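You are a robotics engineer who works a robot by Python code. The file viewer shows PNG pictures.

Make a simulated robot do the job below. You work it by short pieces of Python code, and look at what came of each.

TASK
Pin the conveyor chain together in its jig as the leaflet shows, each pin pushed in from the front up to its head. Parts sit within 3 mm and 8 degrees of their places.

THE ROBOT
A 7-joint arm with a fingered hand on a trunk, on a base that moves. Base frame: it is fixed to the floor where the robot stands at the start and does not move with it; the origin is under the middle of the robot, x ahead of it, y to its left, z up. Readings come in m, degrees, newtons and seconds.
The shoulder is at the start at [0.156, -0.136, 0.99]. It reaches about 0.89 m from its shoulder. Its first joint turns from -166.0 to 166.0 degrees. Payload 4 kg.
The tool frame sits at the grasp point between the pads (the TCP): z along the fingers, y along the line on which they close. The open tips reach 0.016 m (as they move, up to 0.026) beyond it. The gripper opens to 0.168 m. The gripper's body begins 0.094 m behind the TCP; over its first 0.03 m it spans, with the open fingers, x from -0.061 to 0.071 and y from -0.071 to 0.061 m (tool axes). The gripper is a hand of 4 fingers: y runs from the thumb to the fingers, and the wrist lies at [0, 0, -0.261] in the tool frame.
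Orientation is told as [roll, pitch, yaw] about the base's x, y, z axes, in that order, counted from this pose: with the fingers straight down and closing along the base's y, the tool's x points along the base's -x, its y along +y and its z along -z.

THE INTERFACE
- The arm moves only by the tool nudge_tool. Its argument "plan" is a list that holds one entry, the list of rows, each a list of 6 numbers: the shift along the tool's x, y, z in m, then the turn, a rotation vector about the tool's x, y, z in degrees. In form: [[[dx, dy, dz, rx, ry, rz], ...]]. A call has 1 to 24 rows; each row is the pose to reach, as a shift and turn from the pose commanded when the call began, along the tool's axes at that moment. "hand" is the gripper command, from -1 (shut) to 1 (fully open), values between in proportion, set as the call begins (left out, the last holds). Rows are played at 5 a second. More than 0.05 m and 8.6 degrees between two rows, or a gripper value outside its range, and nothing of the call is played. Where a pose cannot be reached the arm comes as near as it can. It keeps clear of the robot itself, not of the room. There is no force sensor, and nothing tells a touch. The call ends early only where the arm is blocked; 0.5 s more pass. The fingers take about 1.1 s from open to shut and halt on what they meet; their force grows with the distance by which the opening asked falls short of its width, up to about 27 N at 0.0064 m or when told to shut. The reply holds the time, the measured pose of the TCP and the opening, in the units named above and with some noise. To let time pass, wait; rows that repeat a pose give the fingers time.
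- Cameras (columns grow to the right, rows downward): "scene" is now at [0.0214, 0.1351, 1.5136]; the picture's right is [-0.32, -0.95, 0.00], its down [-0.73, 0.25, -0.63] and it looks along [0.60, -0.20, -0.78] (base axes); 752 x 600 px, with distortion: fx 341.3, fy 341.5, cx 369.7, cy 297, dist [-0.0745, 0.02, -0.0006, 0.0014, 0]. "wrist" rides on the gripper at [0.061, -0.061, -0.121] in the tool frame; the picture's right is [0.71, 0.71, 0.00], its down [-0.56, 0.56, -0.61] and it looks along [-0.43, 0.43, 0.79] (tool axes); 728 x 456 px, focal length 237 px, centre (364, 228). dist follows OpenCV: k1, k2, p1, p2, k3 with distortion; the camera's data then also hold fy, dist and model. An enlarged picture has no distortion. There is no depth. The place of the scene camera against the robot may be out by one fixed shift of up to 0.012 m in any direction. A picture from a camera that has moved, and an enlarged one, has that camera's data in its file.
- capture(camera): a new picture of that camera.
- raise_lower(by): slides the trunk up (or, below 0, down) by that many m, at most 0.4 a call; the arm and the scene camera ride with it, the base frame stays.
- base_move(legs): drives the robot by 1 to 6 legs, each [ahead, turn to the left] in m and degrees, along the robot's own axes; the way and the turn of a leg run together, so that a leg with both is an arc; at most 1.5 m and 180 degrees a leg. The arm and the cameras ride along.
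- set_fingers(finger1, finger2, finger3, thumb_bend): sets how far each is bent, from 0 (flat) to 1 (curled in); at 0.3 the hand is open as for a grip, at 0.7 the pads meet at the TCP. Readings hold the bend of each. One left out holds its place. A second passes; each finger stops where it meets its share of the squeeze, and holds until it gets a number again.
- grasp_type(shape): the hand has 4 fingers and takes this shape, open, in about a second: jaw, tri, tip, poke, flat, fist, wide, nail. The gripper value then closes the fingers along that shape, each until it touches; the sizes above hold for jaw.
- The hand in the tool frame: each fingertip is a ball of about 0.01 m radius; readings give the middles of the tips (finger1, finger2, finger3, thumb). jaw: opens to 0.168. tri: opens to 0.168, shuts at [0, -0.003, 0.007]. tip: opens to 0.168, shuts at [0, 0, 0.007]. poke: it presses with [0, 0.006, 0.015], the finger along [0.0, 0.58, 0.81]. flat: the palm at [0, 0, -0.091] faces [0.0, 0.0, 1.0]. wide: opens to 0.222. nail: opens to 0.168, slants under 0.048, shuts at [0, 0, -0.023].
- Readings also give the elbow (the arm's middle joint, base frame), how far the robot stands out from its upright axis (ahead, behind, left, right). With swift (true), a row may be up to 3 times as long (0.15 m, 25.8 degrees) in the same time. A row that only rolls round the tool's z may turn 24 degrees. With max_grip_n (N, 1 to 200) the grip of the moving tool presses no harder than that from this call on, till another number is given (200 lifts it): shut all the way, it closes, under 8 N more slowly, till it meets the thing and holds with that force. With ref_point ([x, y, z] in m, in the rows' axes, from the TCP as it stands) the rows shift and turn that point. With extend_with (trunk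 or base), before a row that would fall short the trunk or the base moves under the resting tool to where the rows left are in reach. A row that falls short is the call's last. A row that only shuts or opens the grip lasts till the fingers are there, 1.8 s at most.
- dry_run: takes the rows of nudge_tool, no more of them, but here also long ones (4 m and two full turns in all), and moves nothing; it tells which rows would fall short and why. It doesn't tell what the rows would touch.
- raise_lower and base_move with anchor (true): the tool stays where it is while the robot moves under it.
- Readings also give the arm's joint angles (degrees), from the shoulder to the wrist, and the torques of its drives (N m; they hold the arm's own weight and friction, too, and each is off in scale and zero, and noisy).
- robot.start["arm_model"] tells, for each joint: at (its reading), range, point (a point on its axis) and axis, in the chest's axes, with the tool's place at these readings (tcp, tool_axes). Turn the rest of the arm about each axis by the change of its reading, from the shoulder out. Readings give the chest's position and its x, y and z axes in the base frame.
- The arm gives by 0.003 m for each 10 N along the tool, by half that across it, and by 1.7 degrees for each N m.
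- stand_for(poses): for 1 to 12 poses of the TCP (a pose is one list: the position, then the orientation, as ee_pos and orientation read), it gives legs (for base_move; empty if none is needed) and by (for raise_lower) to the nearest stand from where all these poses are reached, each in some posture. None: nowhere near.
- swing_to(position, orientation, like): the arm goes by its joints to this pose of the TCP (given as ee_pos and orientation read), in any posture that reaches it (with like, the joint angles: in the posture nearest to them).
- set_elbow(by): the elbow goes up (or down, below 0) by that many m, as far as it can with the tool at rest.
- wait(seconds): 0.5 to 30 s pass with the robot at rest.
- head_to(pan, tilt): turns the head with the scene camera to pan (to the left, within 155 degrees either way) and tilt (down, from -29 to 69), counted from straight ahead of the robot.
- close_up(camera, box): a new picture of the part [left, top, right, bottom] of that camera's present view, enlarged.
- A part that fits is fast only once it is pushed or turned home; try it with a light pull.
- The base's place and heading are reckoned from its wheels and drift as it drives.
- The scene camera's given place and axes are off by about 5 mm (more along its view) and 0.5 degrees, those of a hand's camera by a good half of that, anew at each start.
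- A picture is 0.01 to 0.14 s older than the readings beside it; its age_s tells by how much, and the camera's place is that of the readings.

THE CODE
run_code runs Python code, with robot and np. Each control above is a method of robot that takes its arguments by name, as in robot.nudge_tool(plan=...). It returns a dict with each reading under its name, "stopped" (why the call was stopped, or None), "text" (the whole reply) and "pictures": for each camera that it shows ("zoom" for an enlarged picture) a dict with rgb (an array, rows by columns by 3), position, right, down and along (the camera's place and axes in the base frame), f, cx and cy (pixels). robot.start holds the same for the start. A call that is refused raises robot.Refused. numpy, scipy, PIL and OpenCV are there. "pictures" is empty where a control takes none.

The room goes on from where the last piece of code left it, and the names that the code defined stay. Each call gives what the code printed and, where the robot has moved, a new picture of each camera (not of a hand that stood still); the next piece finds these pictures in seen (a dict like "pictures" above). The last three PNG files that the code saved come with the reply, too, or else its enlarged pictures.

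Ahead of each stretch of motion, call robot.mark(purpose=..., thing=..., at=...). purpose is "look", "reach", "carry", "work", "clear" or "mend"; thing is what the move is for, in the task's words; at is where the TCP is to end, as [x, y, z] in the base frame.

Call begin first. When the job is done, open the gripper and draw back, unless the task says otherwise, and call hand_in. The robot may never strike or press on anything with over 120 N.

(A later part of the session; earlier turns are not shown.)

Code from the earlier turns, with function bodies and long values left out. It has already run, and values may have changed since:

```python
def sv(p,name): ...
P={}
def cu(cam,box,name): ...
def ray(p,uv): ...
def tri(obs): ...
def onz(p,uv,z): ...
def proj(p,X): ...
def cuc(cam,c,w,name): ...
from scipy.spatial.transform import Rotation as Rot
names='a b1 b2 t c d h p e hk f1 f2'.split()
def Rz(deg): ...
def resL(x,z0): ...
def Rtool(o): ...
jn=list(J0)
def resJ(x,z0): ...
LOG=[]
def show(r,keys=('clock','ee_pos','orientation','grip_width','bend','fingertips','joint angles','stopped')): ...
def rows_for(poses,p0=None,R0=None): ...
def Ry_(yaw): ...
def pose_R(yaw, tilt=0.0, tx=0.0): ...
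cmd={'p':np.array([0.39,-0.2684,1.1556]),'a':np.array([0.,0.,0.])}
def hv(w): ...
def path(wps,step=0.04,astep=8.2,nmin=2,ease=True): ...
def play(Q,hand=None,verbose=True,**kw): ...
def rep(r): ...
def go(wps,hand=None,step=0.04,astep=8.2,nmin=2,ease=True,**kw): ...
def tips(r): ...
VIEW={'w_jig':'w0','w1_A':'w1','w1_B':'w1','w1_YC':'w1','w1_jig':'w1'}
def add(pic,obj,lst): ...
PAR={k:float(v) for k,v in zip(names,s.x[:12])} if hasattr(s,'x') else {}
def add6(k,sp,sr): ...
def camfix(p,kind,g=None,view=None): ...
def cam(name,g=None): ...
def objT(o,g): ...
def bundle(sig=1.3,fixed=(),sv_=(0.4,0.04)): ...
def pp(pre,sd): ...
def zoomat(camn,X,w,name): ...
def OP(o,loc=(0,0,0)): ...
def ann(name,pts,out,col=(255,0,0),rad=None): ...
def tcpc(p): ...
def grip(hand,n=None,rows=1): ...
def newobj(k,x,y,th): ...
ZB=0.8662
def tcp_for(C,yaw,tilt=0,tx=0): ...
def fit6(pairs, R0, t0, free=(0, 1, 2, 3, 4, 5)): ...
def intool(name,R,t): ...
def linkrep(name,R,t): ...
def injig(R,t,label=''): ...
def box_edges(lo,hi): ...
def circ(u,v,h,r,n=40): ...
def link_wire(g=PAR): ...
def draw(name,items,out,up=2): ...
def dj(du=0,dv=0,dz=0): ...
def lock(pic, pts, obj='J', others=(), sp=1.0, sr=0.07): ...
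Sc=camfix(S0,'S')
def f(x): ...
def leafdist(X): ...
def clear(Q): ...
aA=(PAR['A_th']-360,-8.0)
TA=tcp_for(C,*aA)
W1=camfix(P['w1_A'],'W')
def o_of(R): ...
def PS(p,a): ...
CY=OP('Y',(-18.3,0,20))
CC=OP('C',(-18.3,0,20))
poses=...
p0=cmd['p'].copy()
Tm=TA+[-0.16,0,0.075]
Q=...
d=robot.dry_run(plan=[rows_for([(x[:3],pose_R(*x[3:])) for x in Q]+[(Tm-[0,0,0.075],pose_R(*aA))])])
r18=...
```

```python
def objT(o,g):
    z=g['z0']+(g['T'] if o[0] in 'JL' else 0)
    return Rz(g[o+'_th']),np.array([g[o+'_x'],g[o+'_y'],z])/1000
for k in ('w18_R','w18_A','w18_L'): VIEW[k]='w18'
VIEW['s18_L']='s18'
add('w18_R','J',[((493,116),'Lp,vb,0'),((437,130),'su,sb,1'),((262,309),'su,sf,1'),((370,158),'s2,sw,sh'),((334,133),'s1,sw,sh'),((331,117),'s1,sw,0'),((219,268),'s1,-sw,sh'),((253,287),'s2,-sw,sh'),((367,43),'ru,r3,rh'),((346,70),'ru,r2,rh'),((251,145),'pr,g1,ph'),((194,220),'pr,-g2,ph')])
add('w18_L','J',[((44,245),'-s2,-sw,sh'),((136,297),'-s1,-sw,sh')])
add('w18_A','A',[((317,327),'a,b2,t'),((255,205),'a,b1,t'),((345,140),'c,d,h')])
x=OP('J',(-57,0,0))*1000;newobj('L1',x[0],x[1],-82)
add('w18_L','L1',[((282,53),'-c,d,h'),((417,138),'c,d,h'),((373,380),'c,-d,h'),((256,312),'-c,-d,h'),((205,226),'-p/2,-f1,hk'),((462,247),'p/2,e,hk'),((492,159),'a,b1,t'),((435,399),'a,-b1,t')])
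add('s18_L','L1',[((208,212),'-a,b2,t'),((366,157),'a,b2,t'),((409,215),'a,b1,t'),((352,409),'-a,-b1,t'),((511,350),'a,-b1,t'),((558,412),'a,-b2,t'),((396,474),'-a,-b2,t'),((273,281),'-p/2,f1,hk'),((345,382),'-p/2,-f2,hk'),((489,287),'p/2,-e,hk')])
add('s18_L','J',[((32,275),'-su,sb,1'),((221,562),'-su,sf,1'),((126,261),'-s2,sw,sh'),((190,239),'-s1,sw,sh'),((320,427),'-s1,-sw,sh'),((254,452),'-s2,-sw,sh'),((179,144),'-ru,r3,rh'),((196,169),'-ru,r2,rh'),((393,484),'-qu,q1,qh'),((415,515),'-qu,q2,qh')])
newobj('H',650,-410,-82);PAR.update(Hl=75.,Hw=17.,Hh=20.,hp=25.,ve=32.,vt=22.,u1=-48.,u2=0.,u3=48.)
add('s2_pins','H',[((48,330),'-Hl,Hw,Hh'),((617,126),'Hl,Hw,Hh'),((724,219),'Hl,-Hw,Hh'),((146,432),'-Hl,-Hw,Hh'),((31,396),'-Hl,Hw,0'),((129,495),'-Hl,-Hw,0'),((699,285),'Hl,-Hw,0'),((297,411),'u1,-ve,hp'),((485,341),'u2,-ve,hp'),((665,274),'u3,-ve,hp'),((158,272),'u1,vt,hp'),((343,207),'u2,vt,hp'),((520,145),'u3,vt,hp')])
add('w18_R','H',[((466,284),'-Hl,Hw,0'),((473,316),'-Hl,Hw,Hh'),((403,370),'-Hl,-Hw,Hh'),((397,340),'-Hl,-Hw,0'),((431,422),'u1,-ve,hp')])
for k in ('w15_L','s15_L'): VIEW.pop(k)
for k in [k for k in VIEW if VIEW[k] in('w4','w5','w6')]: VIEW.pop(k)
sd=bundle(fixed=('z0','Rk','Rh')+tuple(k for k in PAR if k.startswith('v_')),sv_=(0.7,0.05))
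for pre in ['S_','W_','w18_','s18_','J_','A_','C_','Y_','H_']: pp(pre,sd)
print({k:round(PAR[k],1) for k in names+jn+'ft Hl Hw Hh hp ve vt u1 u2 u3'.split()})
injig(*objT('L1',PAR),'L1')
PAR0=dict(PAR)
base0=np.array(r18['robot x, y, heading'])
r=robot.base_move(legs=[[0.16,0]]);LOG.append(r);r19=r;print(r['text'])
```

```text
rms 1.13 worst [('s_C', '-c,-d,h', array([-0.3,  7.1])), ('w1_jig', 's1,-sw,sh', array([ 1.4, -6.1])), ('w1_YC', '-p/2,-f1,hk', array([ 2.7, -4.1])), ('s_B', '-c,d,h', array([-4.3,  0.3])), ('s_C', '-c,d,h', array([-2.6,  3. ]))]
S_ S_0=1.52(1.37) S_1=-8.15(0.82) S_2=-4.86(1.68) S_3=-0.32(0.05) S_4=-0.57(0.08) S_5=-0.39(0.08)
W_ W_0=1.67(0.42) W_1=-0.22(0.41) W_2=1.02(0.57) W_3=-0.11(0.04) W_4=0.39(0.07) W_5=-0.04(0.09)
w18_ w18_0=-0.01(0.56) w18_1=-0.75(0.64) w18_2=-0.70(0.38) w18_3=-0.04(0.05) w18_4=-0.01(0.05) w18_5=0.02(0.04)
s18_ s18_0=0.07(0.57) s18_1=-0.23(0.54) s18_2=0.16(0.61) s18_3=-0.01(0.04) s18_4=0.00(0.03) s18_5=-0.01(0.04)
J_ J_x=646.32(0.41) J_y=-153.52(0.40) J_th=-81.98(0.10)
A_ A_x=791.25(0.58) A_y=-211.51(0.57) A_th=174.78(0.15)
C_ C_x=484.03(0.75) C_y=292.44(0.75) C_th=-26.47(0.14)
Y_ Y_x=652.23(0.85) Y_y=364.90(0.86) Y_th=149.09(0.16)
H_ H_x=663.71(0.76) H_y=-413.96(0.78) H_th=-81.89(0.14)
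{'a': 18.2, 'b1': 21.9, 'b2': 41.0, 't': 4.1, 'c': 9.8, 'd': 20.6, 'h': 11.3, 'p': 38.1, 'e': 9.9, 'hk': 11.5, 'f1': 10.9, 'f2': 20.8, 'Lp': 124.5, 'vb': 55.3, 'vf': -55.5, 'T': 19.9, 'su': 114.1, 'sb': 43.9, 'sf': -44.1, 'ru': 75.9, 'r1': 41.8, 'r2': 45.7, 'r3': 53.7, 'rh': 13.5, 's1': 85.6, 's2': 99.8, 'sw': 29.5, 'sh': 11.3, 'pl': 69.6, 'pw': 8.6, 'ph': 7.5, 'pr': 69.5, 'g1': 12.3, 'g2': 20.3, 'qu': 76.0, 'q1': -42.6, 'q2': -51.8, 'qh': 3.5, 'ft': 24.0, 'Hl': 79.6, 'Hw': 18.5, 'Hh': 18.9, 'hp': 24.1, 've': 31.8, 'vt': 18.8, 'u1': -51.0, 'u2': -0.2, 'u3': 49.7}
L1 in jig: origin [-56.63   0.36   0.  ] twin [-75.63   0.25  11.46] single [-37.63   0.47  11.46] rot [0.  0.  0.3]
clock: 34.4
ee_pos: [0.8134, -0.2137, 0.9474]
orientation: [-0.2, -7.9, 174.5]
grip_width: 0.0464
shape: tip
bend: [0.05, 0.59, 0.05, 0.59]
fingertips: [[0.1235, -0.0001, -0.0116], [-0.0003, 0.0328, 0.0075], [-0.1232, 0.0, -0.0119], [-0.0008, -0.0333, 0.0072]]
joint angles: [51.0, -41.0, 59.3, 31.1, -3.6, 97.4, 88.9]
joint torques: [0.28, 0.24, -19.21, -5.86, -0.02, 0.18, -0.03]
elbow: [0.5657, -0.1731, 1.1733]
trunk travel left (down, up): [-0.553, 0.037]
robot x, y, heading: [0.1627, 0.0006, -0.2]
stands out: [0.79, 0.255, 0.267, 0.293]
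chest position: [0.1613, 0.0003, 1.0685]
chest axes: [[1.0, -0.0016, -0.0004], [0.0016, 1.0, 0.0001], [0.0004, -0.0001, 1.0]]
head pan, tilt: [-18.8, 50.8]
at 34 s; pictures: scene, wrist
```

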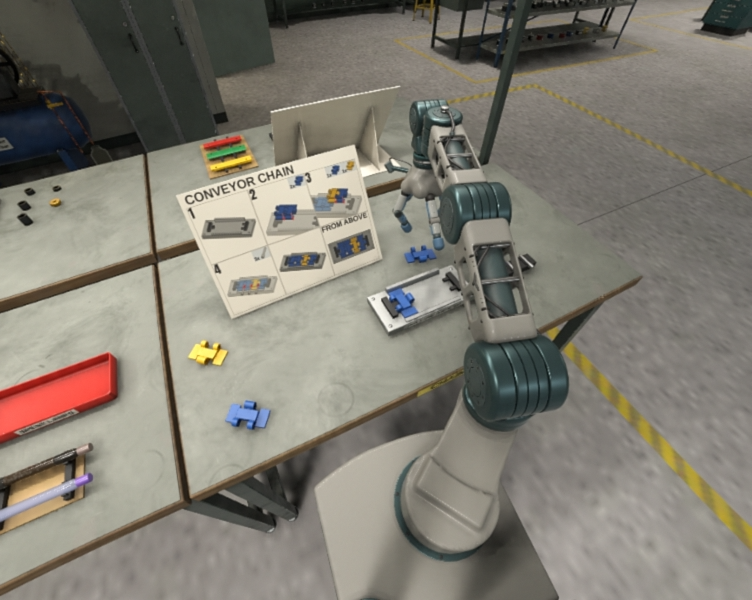

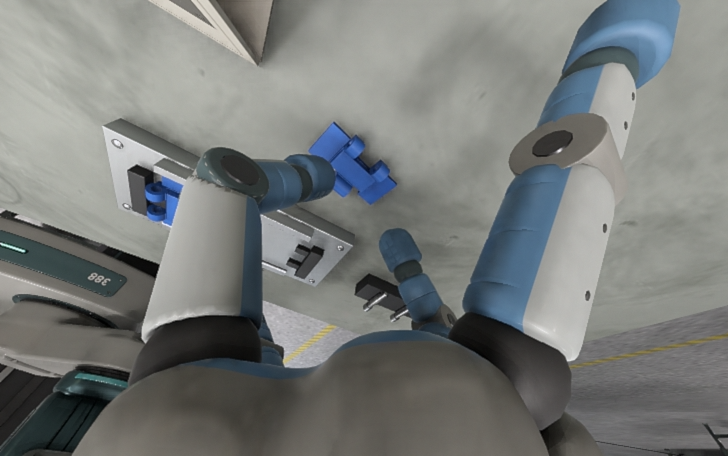

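```python
cmd['p']=cmd['p']+[0.1616,-0.0003,0]
zoomat('wrist',OP('A'),150,'w19_A')
cu('wrist',[90,110,370,290],'w19_J')
cu('scene',[360,235,480,340],'s19_J')
print(tcpc(P['w19_A'])[0],cmd['p'])
```

```text
[ 0.8145 -0.2146  0.9473] [ 0.8129 -0.2141  0.9476]
at 34 s; pictures: w19_A.png, w19_J.png, s19_J.png
```

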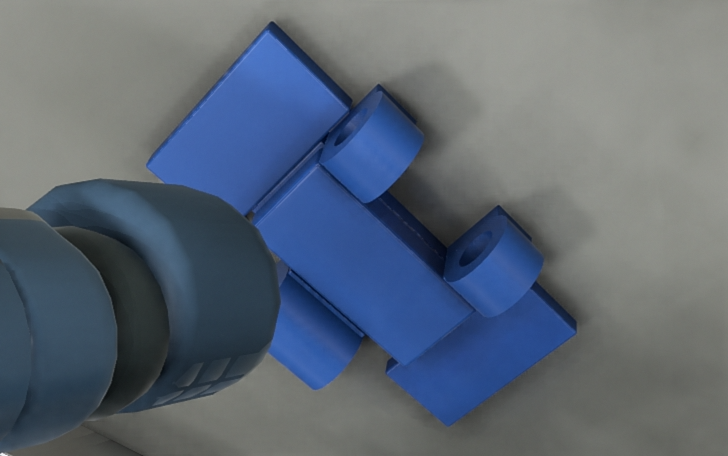

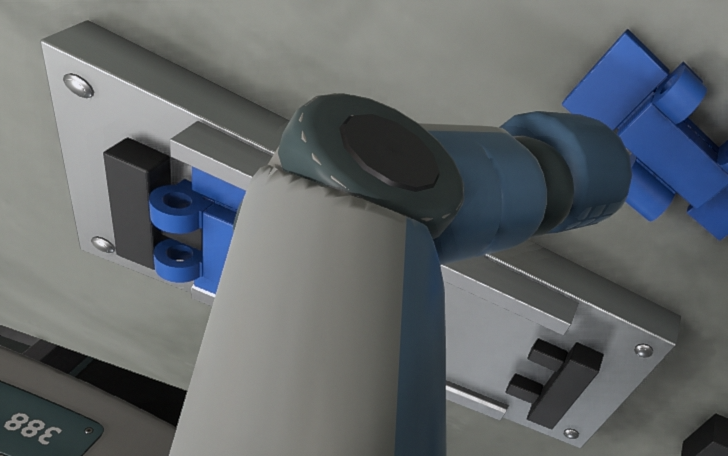

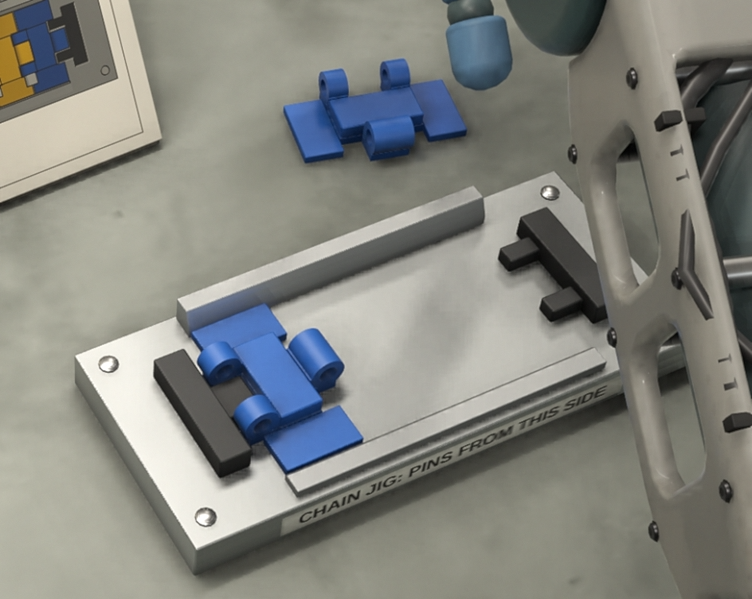

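```python
OLD={k for k in P if not k[1:3]=='19'}
PAR.update(G_x=0.,G_y=0.,G_th=0.)
def cam(name,g=None):
    g=g or PAR
    q=camfix(P[name],'S' if name[0]=='s' else 'W',g,VIEW.get(name))
    if name in OLD:
        R=Rz(g['G_th']);c=np.array([0.65,-0.15,0])
        q.update(position=R@(q['position']-c)+c+np.array([g['G_x'],g['G_y'],0])/1000,right=R@q['right'],down=R@q['down'],along=R@q['along'])
    return q
VIEW.update(w19_A='w19',w19_J='w19',s19_J='s19')
add('w19_A','A',[((271,25),'-a,-b2,t'),((146,165),'a,-b2,t'),((350,105),'-a,-b1,t'),((577,332),'-a,b2,t'),((449,427),'a,b2,t'),((387,372),'a,b1,t'),((317,162),'-c,-d,h'),((474,311),'-c,d,h'),((405,365),'c,d,h'),((346,130),'-p/2,-f2,hk'),((475,250),'-p/2,f1,hk')])
add('w19_J','J',[((41,41),'-Lp,vb,0'),((86,20),'-Lp,vb,-T'),((78,85),'-su,sb,1'),((103,244),'-su,sf,1'),((644,351),'su,sb,1'),((571,434),'su,sf,1'),((675,342),'Lp,vb,0'),((581,447),'Lp,vf,0'),((171,140),'-ru,r3,rh')])
add('s19_J','J',[((108,364),'-su,sb,1'),((205,517),'-su,sf,1'),((550,192),'su,sb,1'),((75,356),'-Lp,vb,0'),((555,172),'Lp,vb,0'),((196,549),'-Lp,vf,0'),((177,300),'-ru,r3,rh'),((474,186),'ru,r3,rh')])
add('s19_J','A',[((284,106),'-a,-b2,t'),((305,157),'a,-b2,t'),((466,130),'a,b2,t'),((443,79),'-a,b2,t')])
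def FIX(): return ('z0','Rk','Rh')+tuple(k for k in PAR if k.startswith('v_'))
sd=bundle(fixed=FIX(),sv_=(0.7,0.05))
for pre in ['G_','S_','W_','w19_','s19_','J_','A_','C_','Y_','H_']: pp(pre,sd)
print(r19['ee_pos'],cmd)
```

```text
rms 1.16 worst [('s_C', '-c,-d,h', array([-0.4,  7. ])), ('w1_jig', 's1,-sw,sh', array([ 1.3, -6.1])), ('w19_A', '-p/2,-f2,hk', array([ 5.7, -2.5])), ('w1_YC', '-p/2,-f1,hk', array([ 2.7, -4.1])), ('s_B', '-c,d,h', array([-4.4,  0.2]))]
G_ G_x=-0.50(0.80) G_y=-1.03(0.82) G_th=-0.13(0.07)
S_ S_0=1.76(1.32) S_1=-7.86(0.79) S_2=-5.19(1.65) S_3=-0.30(0.05) S_4=-0.58(0.08) S_5=-0.36(0.08)
W_ W_0=1.70(0.40) W_1=-0.45(0.39) W_2=0.95(0.54) W_3=-0.13(0.04) W_4=0.36(0.07) W_5=-0.04(0.08)
w19_ w19_0=-0.04(0.62) w19_1=0.40(0.65) w19_2=-0.50(0.40) w19_3=0.01(0.05) w19_4=0.02(0.05) w19_5=-0.01(0.05)
s19_ s19_0=0.04(0.62) s19_1=-0.40(0.65) s19_2=0.02(0.62) s19_3=-0.02(0.04) s19_4=0.00(0.04) s19_5=-0.01(0.04)
J_ J_x=645.91(0.73) J_y=-154.73(0.73) J_th=-82.12(0.12)
A_ A_x=790.71(0.68) A_y=-213.10(0.69) A_th=174.64(0.14)
C_ C_x=484.58(1.27) C_y=291.87(1.25) C_th=-26.62(0.15)
Y_ Y_x=653.11(1.29) Y_y=363.98(1.24) Y_th=148.94(0.17)
H_ H_x=662.56(0.90) H_y=-415.26(0.85) H_th=-82.05(0.15)
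[0.8134, -0.2137, 0.9474] {'p': array([ 0.8129, -0.2141,  0.9476]), 'a': array([-185.2075,   -8.    ,    0.    ]), 'R': array([[ 0.9862, -0.0908, -0.1386],
       [-0.0899, -0.9959,  0.0126],
       [-0.1392,  0.    , -0.9903]])}
at 34 s; pictures: none, as the robot has not moved
```

```python
OFF=np.array([0.001,0.0002,0])
C=OP('A',(-18.3,0,0));C[2]=ZB
aA=(PAR['A_th']-360,-8.0);TA=tcp_for(C,*aA)-OFF;print(TA,aA)
robot.mark(purpose='reach',thing='second blue link',at=TA.tolist())
Q=np.array([np.r_[TA+(cmd['p']-TA)*[fxy,fxy,0]+[0,0,dz],aA[0],-8,0] for fxy,dz in ((0.5,0.064),(0.1,0.045),(0,0.027),(0,0.014),(0,0.006),(0,0.0015),(0,0))])
r=play(Q,hand=hv(0.050));r20=r;print(r['joint torques'],r['bend'])
cu('wrist',[245,150,445,275],'w20_A')
zoomat('scene',TA,75,'s20_A')
```

```text
[ 0.8088 -0.2151  0.8726] (-185.35519242612702, -8.0)
t 36.0 pos [0.8095, -0.214, 0.8732] ori [-0.3, -7.7, 174.5] err mm [0.7 1.1 0.6] err deg [ 0.27 -0.33 -0.19] w 0.0489
  tips [0.0004, 0.034, 0.0071] [0.0, -0.0336, 0.007] q [60.2, -51.3, 70.2, 25.5, -9.1, 92.1, 95.5] chest z 1.0696
[0.3, -0.54, -19.5, -5.77, -0.11, 0.11, -0.02] [0.05, 0.58, 0.05, 0.58]
at 36 s; pictures: scene, wrist, w20_A.png, s20_A.png
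```

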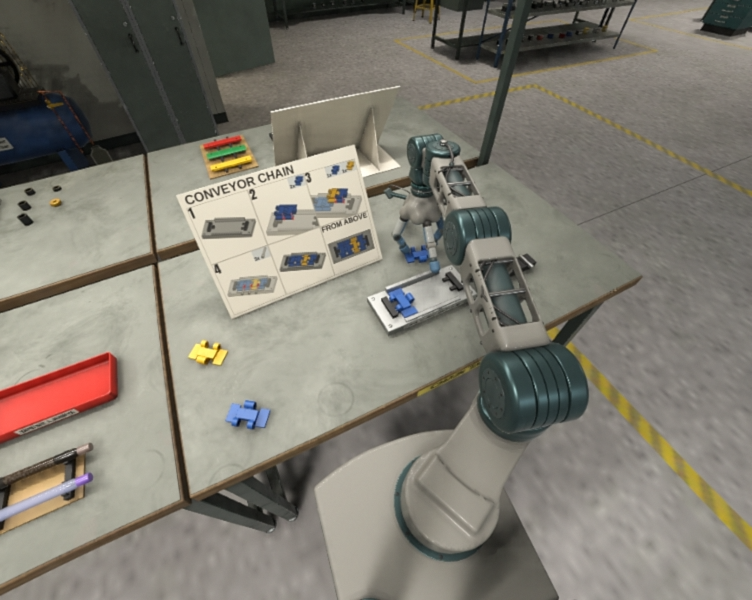

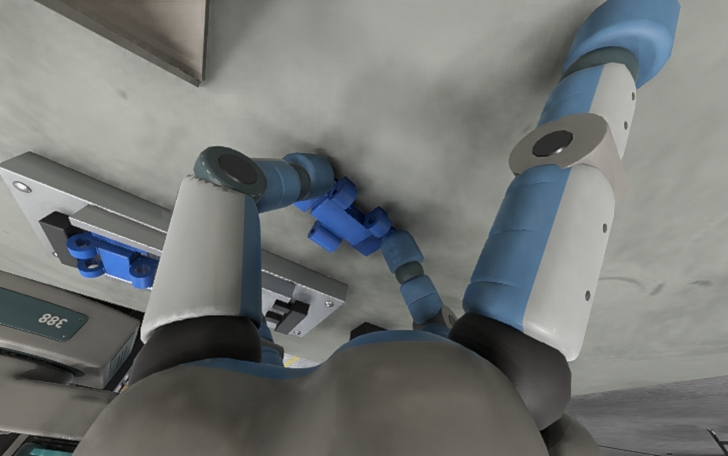

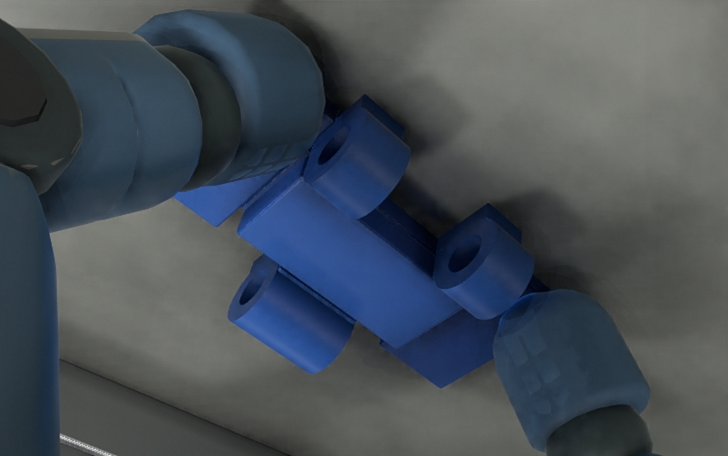

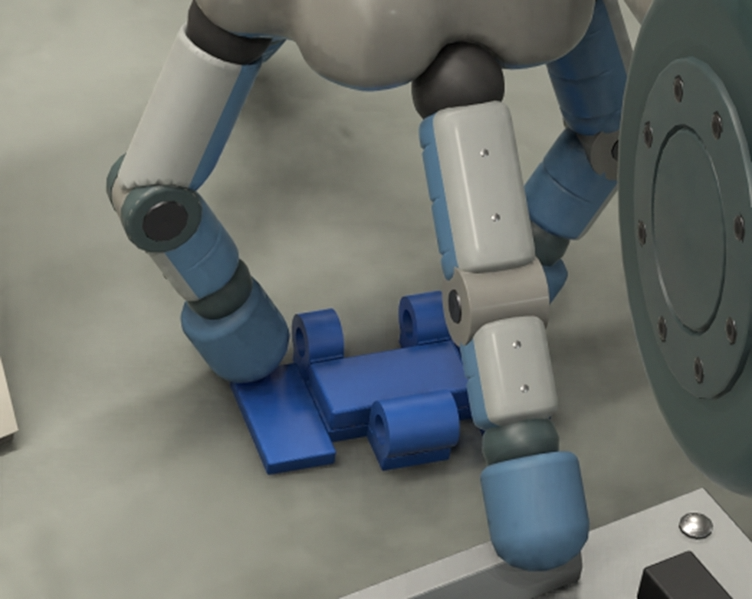

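```python
l=[((333,145),'-p/2,-f2,hk'),((464,254),'-p/2,f1,hk'),((252,286),'p/2,-e,hk'),((442,388),'a,b2,t'),((214,227),'a,-b1,t'),((238,235),'c,-d,h'),((303,178),'-c,-d,h'),((394,349),'c,d,h')]
R,t=fit6([('w20_A',l)],*objT('A',PAR),free=(0,1,2,5));Rl,tl=linkrep('w20_A',R,t)
tw=Rl@[-19,0,PAR['hk']]+tl*1000
if abs(tw[0])<1.8 and abs(tw[1])<2 and 7.5<tw[2]<10.6:
    r=grip(-1,15,rows=4);r21=r
    cu('wrist',[245,150,445,275],'w21_A')
    zoomat('scene',TA,75,'s21_A')
```

```text
fit rms 1.56
  link in tool: origin [-17.3   0.5  23.4] twin axis [-0.1  0.3  9.5] rot [-0.2  7.7 -0.4]
t 37.5 pos [0.8081, -0.2147, 0.873] ori [-0.2, -7.9, 174.5] err mm [-0.7  0.4  0.4] err deg [ 0.19 -0.12 -0.17] w 0.0393
  tips [0.0007, 0.0279, 0.006] [-0.0001, -0.0267, 0.0065] q [60.1, -51.1, 70.1, 25.7, -9.1, 92.2, 95.5] chest z 1.0696
  torques [-0.31, 0.55, -19.54, -5.71, 0.08, -0.19, -0.09] bend [0.16, 0.61, 0.14, 0.61]
at 37 s; pictures: scene, wrist, w21_A.png, s21_A.png
```

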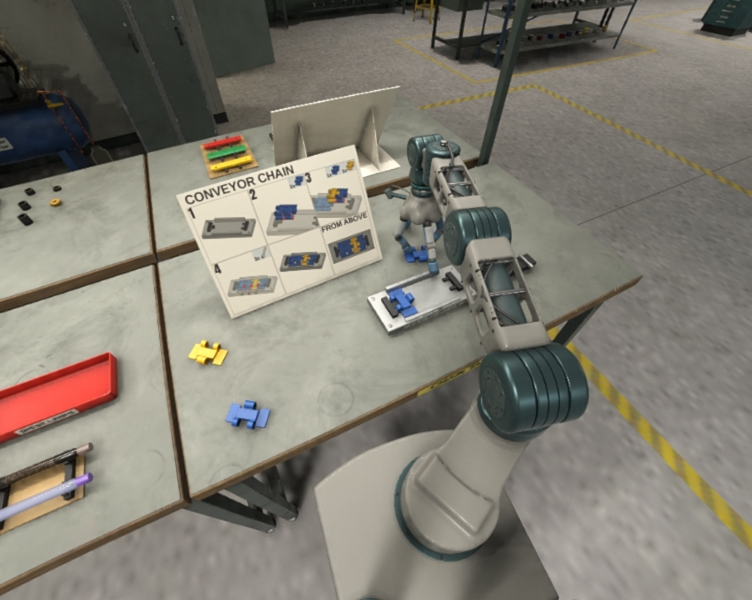

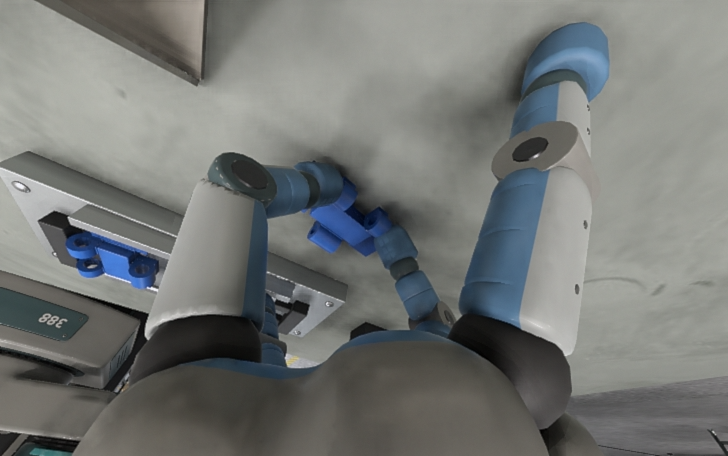

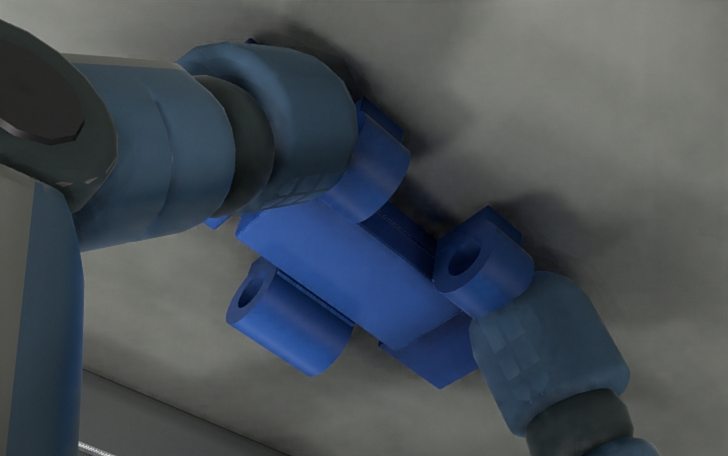

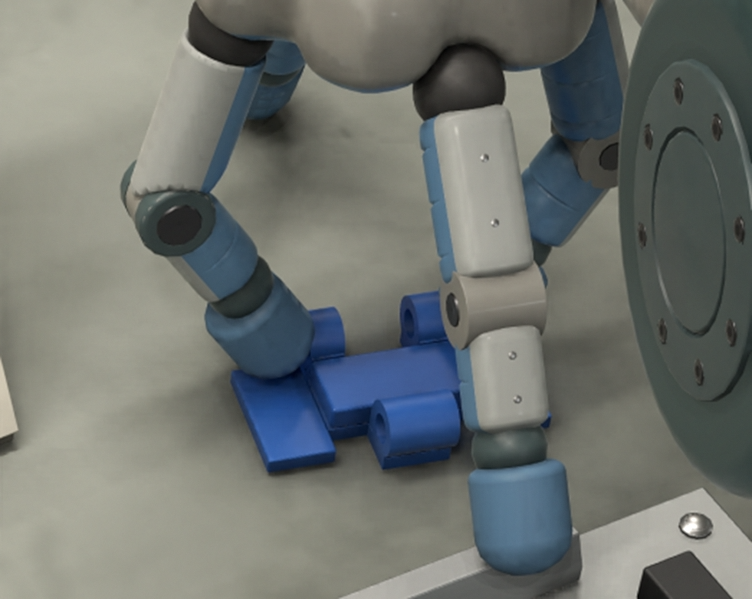

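```python
def tcp_twin(uvh,a,tw=(0.6,0.3,8.5)): return OP('J',uvh)-pose_R(*a)@np.array(tw)/1000
a=(PAR['J_th'],-8.0)
T=tcp_twin((-37.7,0.3,11.5+27),a)-OFF
robot.mark(purpose='carry',thing='second blue link',at=(T-[0,0,0.027]).tolist())
p0=cmd['p'].copy()
Q=path([(p0+[0,0,0.02],(aA[0],-8)),([0.79,-0.21,0.935],(-181,-8)),([0.725,-0.185,0.955],(-160,-8)),([0.665,-0.14,0.952],(-120,-8)),(T+[0.002,-0.002,0.014],(-88,-8)),(T,a)],step=0.025)
print(len(Q),clear(Q))
d=robot.dry_run(plan=[rows_for([(x[:3],pose_R(*x[3:])) for x in Q])]);print(d['text'])
if 'every row' in d['text']:
    r=play(Q);r22=r;print(r['bend'],r['fingertips'])
    cu('wrist',[270,90,470,260],'w22_L')
    zoomat('scene',OP('J',(-38,0,18)),75,'s22_L')
```

```text
17 0.05
every row is in reach
fingertips at the last pose, as now bent (base frame): [[0.626, -0.006, 0.905], [0.668, -0.113, 0.912], [0.655, -0.226, 0.937], [0.614, -0.12, 0.912]]
t 41.4 pos [0.6417, -0.1162, 0.9184] ori [0.1, -7.7, -82.4] err mm [ 2.   0.8 -0.3] err deg [ 0.31 -0.06 -0.26] w 0.0392
  tips [0.0007, 0.0279, 0.006] [-0.0001, -0.0267, 0.0065] q [116.9, -116.3, 69.5, 17.0, -72.9, 97.9, 64.5] chest z 1.0673
[0.17, 0.61, 0.17, 0.61] [[0.1093, 0.0004, -0.0001], [0.0007, 0.0279, 0.006], [-0.1095, 0.0003, -0.0008], [-0.0001, -0.0267, 0.0065]]
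at 41 s; pictures: scene, wrist, w22_L.png, s22_L.png
```

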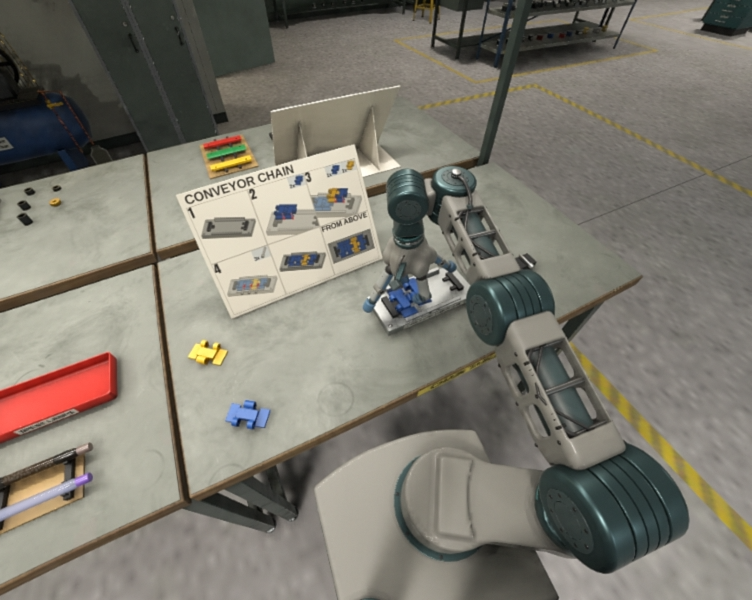

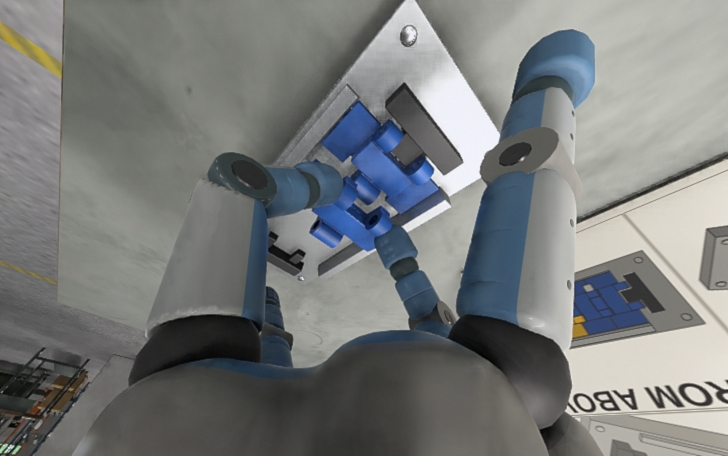

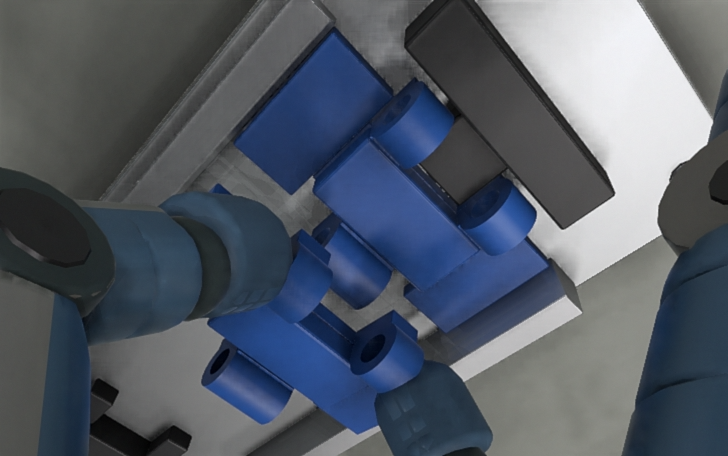

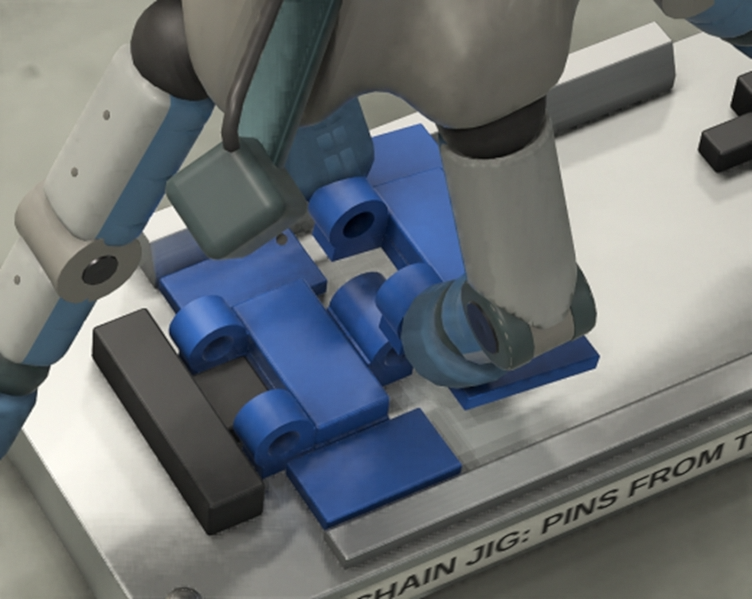

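```python
lock('w22_L',[((334,30),'-a,-b2,t'),((235,145),'a,-b2,t'),((291,194),'a,-b1,t'),((393,95),'-a,-b1,t'),((370,137),'-c,-d,h'),((313,192),'c,-d,h'),((479,249),'-c,d,h'),((422,292),'c,d,h'),((549,265),'-a,b2,t'),((447,333),'a,b2,t')],'L1')
lock('s22_L',[((287,461),'-a,-b1,t'),((419,408),'a,-b1,t'),((461,464),'a,-b2,t'),((326,521),'-a,-b2,t'),((216,348),'-p/2,f1,hk'),((284,443),'-p/2,-f2,hk'),((160,280),'-a,b2,t')],'L1')
wl=[((373,347),'-p/2,f1,hk'),((219,361),'p/2,-e,hk'),((208,323),'c,-d,h'),((218,184),'-a,-b2,0'),((357,434),'a,b2,t'),((301,229),'-ft,-f2,0'),((330,255),'-ft,-f1,0'),((393,310),'-ft,f1,0'),((417,332),'-ft,f2,0')]
sl=[((359,224),'-p/2,f1,hk'),((332,261),'-ft,f1,0'),((599,353),'a,-b2,t'),((597,366),'a,-b2,0'),((466,410),'-a,-b2,0'),((420,124),'a,b2,t')]
RJ,tJ=objT('J',PAR)
R,t=fit6([('w22_L',wl),('s22_L',sl)],RJ,OP('J',(-19,0,25)));injig(R,t);linkrep('w22_L',R,t)
injig(*objT('L1',PAR),'L1');print(cmd['p'],r22['joint torques'])
```

```text
lock w22_L [ 1.24  0.02 -1.1   0.01 -0.   -0.01] rms 0.99
  lock s22_L [-0.35 -0.22  0.34 -0.01 -0.01 -0.02] rms 1.04
  fit rms 0.96
 in jig: origin [-20.91   1.12  23.06] twin [-38.35   1.33  36.84] single [-0.64  1.16 32.17] rot [-0.6  7.1 -0.2]
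  link in tool: origin [-15.    1.6  25.8] twin axis [0.5 1.7 9.8] rot [ 0.7 14.7 -0.2]
L1 in jig: origin [-56.66   0.37   0.  ] twin [-75.66   0.26  11.54] single [-37.66   0.47  11.54] rot [0.  0.  0.3]
[ 0.6397 -0.117   0.9187] [0.55, -0.46, -19.25, -5.57, -0.02, 0.21, 0.0]
at 41 s; pictures: none, as the robot has not moved
```

```python
p0=cmd['p'].copy();a=(PAR['J_th']+0.3,-8.5)
r=go([(p0+dj(0.65,-1.0,-3),a),(p0+dj(0.65,-1.0,-9),a)],step=0.004);r23=r;print(r['joint torques'])
cu('wrist',[290,110,450,260],'w23_L')
zoomat('scene',OP('J',(-38,0,14)),62,'s23_L')
```

```text
t 42.5 pos [0.64, -0.1171, 0.9089] ori [0.3, -8.3, -82.1] err mm [ 1.2  0.7 -0.8] err deg [ 0.24 -0.27 -0.23] w 0.0387
  tips [0.0007, 0.0279, 0.006] [-0.0001, -0.0267, 0.0065] q [117.9, -117.4, 71.7, 14.4, -74.3, 98.5, 65.4] chest z 1.0672
[0.43, -0.32, -19.29, -5.51, -0.02, 0.13, -0.02]
at 42 s; pictures: scene, wrist, w23_L.png, s23_L.png
```

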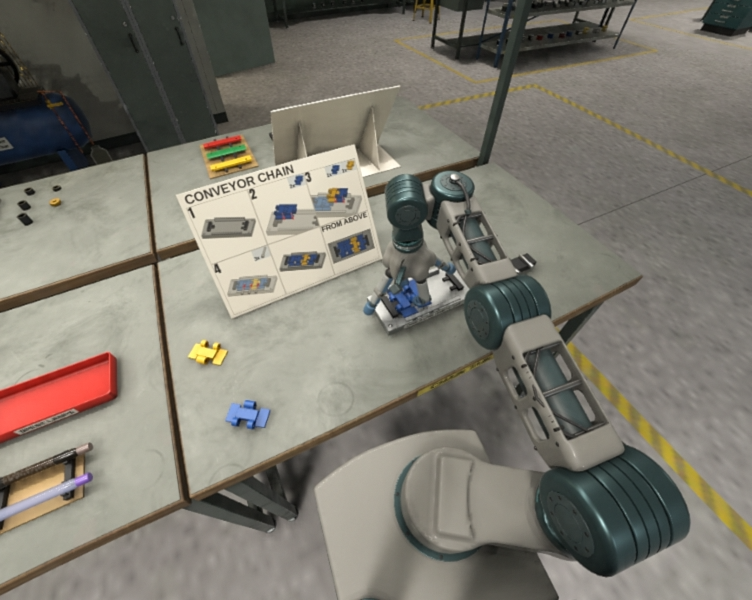

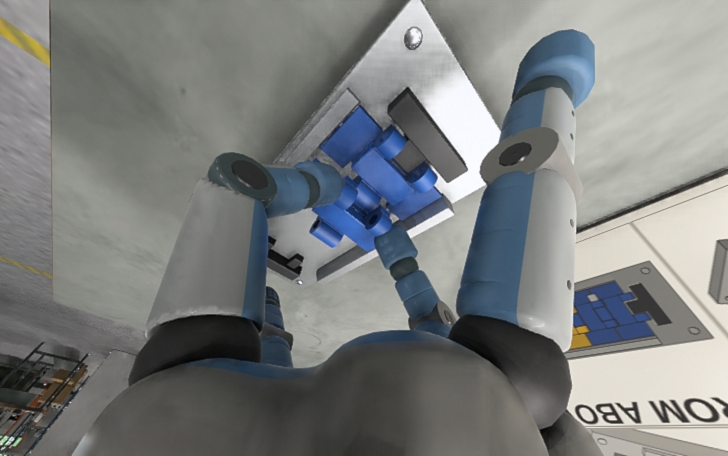

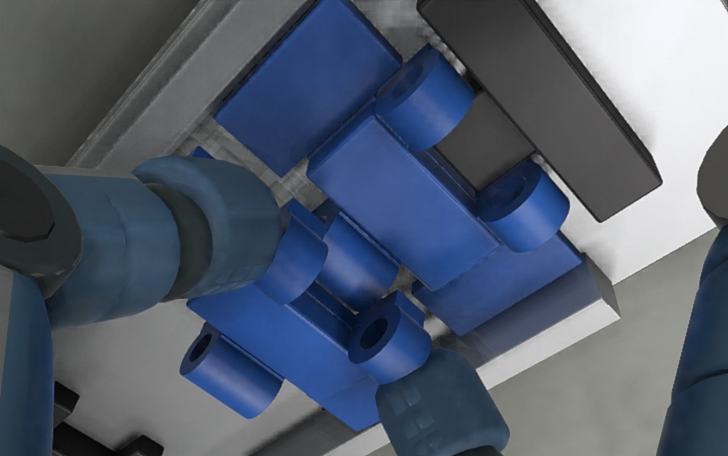

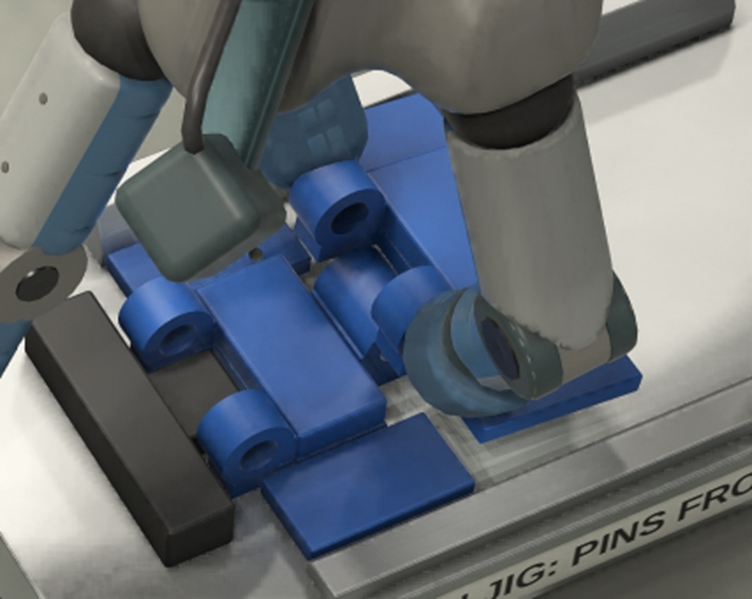

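```python
lock('w23_L',[((216,119),'a,-b2,t'),((281,177),'a,-b1,t'),((403,60),'-a,-b1,t'),((374,114),'-c,-d,h'),((307,175),'c,-d,h'),((500,242),'-c,d,h'),((432,292),'c,d,h'),((583,262),'-a,b2,t'),((460,337),'a,b2,t')],'L1')
lock('s23_L',[((261,483),'-a,-b1,t'),((422,412),'a,-b1,t'),((474,483),'a,-b2,t'),((310,555),'-a,-b2,t'),((178,339),'-p/2,f1,hk'),((258,456),'-p/2,-f2,hk'),((106,257),'-a,b2,t')],'L1')
wl=[((374,333),'-p/2,f1,hk'),((201,347),'p/2,-e,hk'),((187,304),'c,-d,h'),((199,146),'-a,-b2,0'),((357,432),'a,b2,t'),((294,198),'-ft,-f2,0'),((326,227),'-ft,-f1,0'),((398,290),'-ft,f1,0'),((425,315),'-ft,f2,0')]
sl=[((351,218),'-p/2,f1,hk'),((317,262),'-ft,f1,0'),((641,374),'a,-b2,t'),((638,390),'a,-b2,0'),((481,444),'-a,-b2,0')]
R,t=fit6([('w23_L',wl),('s23_L',sl)],RJ,OP('J',(-19,0,15)));Rl,tl=injig(R,t);linkrep('w23_L',R,t)
tw=Rl@[-19,0,PAR['hk']]+tl
dd=np.array([-37.7,0.3,11.5])-tw;print(dd)
if np.abs(dd[:2]).max()<1.2:
    p0=cmd['p'].copy()
    r=go([(p0+dj(dd[0],dd[1],-3),a),(p0+dj(dd[0],dd[1],dd[2]-0.1),a)],step=0.0045);r24=r;print(r['joint torques'])
    cu('wrist',[290,110,450,260],'w24_L')
    zoomat('scene',OP('J',(-38,0,10)),62,'s24_L')
```

```text
lock w23_L [ 0.29  0.33 -0.11  0.01  0.01  0.01] rms 1.82
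  lock s23_L [ 0.16 -0.4   0.12 -0.01 -0.01 -0.02] rms 1.1
  fit rms 0.98
 in jig: origin [-20.54   0.48  15.36] twin [-38.08   0.3   29.02] single [-0.33  0.53 24.62] rot [0.3 6.7 0.3]
  link in tool: origin [-14.5   0.7  24.6] twin axis [0.8 0.6 8.6] rot [-0.  15.  -0.3]
[  0.3781  -0.0005 -17.5248]
t 43.8 pos [0.6391, -0.1168, 0.893] ori [0.4, -8.4, -82.0] err mm [0.3 1.4 0.9] err deg [ 0.15 -0.38 -0.12] w 0.039
  tips [0.0007, 0.0279, 0.006] [-0.0001, -0.0267, 0.0065] q [118.6, -117.9, 75.4, 10.8, -75.5, 98.5, 66.5] chest z 1.0673
[0.04, 0.19, -16.91, -4.55, 0.01, 0.07, 0.0]
at 44 s; pictures: scene, wrist, w24_L.png, s24_L.png
```

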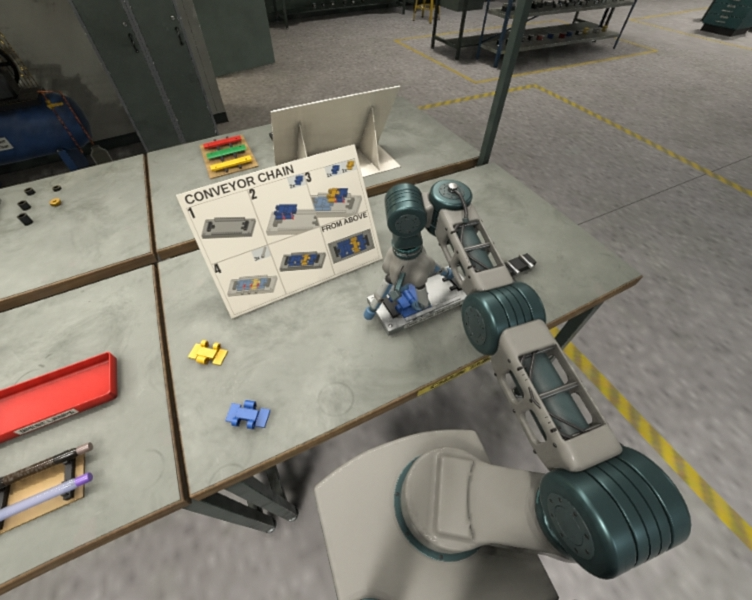

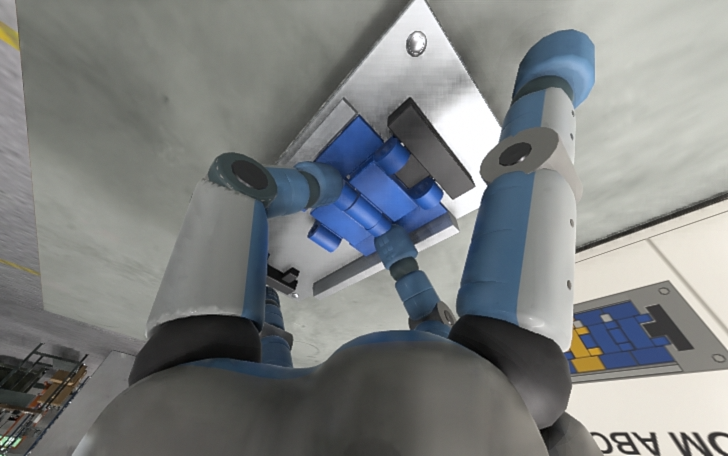

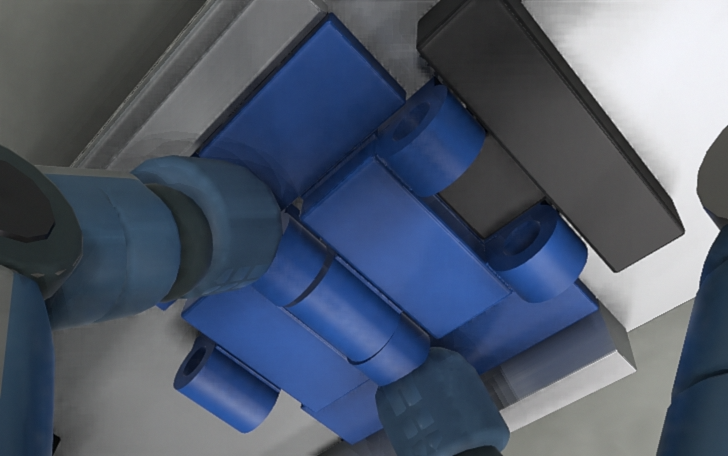

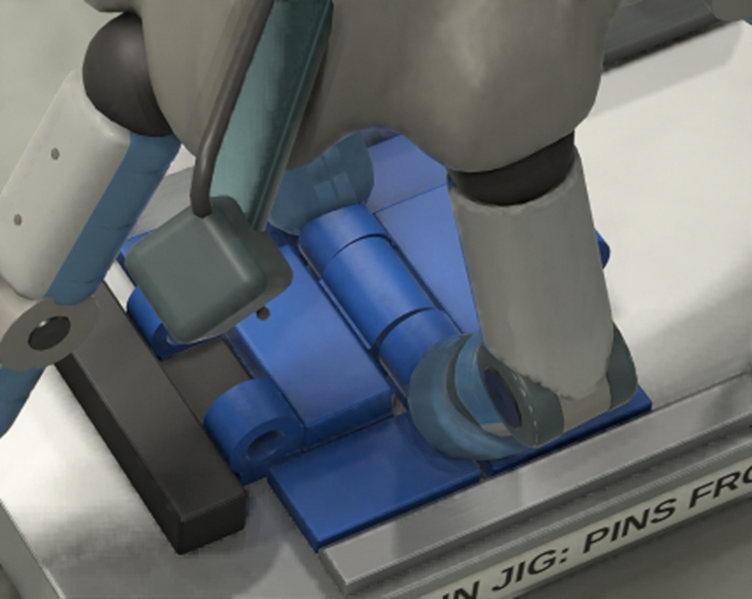

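```python
robot.mark(purpose='clear',thing='second blue link',at=(cmd['p']+[0,0,0.03]).tolist())
r=grip(hv(0.047),rows=1)
cu('wrist',[290,110,450,260],'w25_L')
C=OP('Y',(-18.3,0,0));C[2]=ZB
p0=cmd['p'].copy();a0=cmd['a'].copy()
for yaw,mid in ((PAR['Y_th']-360,(-120,-175)),(PAR['Y_th']-180,(-72,-50))):
    aY=(yaw,0.0);TY=tcp_for(C,*aY)-OFF
    Q=path([(p0+[0,0,0.018],a0[:2]),(p0+[-0.004,0.008,0.05],(a0[0]+(mid[0]-a0[0])*0.2,-7)),([0.60,0.0,0.965],(mid[0],-4)),([0.60,0.2,0.97],(mid[1],0)),(TY+[0,0,0.078],aY)],step=0.04)
    print(TY,len(Q),clear(Q))
    print(robot.dry_run(plan=[rows_for([(x[:3],pose_R(*x[3:])) for x in Q[:23]]+[(TY,pose_R(*aY))])])['text'])
```

```text
t 44.9 pos [0.6392, -0.1168, 0.8927] ori [0.4, -8.3, -82.0] err mm [0.4 1.4 0.6] err deg [ 0.25 -0.36 -0.12] w 0.0472
  tips [-0.0003, 0.0316, 0.0054] [0.0001, -0.0289, 0.0064] q [118.5, -117.9, 75.4, 10.8, -75.5, 98.5, 66.5] chest z 1.0672
  torques [-0.26, 0.43, -17.56, -4.48, 0.1, 0.06, -0.06] bend [0.17, 0.6, 0.17, 0.59]
[0.6678 0.3543 0.8727] 18 0.036
every row is in reach
fingertips at the last pose, as now bent (base frame): [[0.764, 0.299, 0.873], [0.655, 0.329, 0.867], [0.578, 0.412, 0.873], [0.687, 0.381, 0.867]]
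[0.6678 0.3543 0.8727] 15 0.036
every row is in reach
fingertips at the last pose, as now bent (base frame): [[0.578, 0.412, 0.873], [0.687, 0.382, 0.867], [0.764, 0.299, 0.873], [0.655, 0.33, 0.867]]
at 45 s; pictures: scene, wrist, w25_L.png
```

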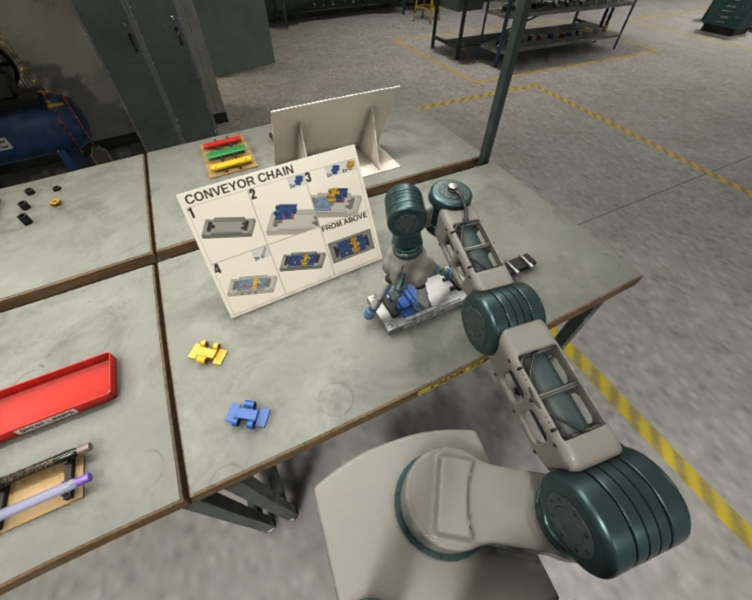

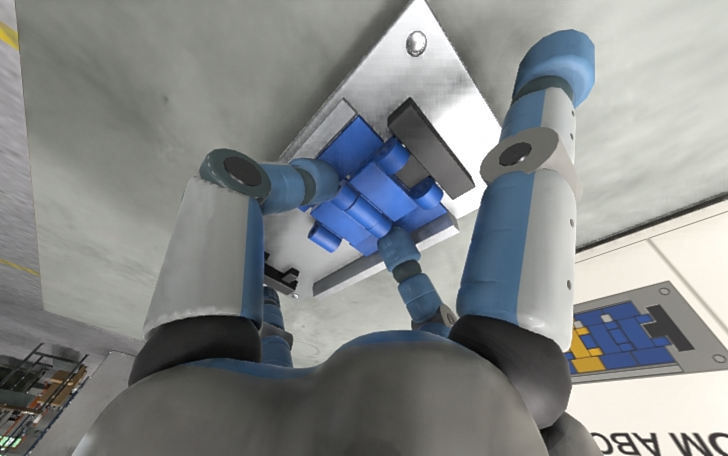

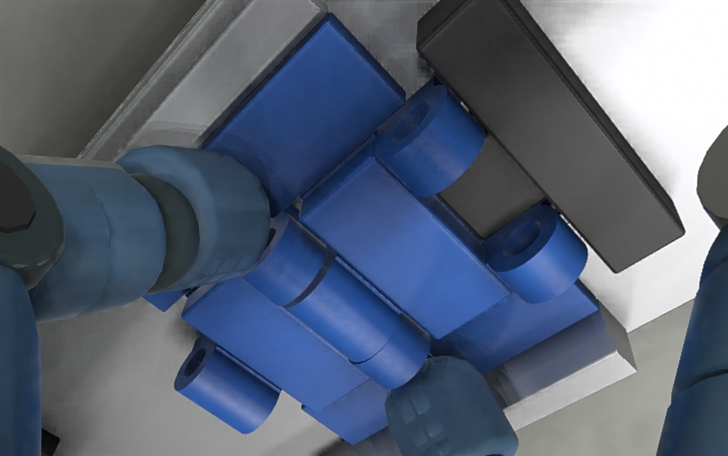

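```python
aY=(PAR['Y_th']-360,0.0);TY=tcp_for(C,*aY)-OFF
Q=path([(p0+[0,0,0.018],a0[:2]),(p0+[-0.004,0.008,0.05],(-89,-7)),([0.60,0.0,0.965],(-120,-4)),([0.60,0.2,0.97],(-175,0)),(TY+[0,0,0.078],aY)],step=0.04)
Q=np.vstack([np.r_[p0+[0,0,0.004],a0],Q])
print(Q[:4])
robot.mark(purpose='reach',thing='yellow link',at=TY.tolist())
r=play(Q,hand=hv(0.050));r26=r;print(r['bend'])
zoomat('wrist',OP('Y'),150,'w26_Y')
zoomat('scene',OP('Y'),62,'s26_Y')
zoomat('scene',OP('J',(-38,0,5)),70,'s26_L')
```

```text
[[  0.6388  -0.1182   0.8961 -81.825   -8.5      0.    ]
 [  0.6387  -0.118    0.9139 -81.9847  -8.4616   0.    ]
 [  0.6346  -0.1096   0.9426 -89.354   -6.9495   0.    ]
 [  0.6253  -0.0892   0.9526 -97.4406  -5.9544   0.    ]]
t 49.4 pos [0.6699, 0.3537, 0.9495] ori [-0.3, -0.1, 148.5] err mm [ 2.1 -0.6 -1.2] err deg [ 0.31 -0.07 -0.44] w 0.0503
  tips [0.0007, 0.0339, 0.0078] [-0.0006, -0.034, 0.0064] q [26.8, -85.5, 59.2, 30.4, 26.4, 90.2, 153.7] chest z 1.0683
[0.05, 0.58, 0.04, 0.58]
at 49 s; pictures: scene, wrist, w26_Y.png, s26_Y.png, s26_L.png
```

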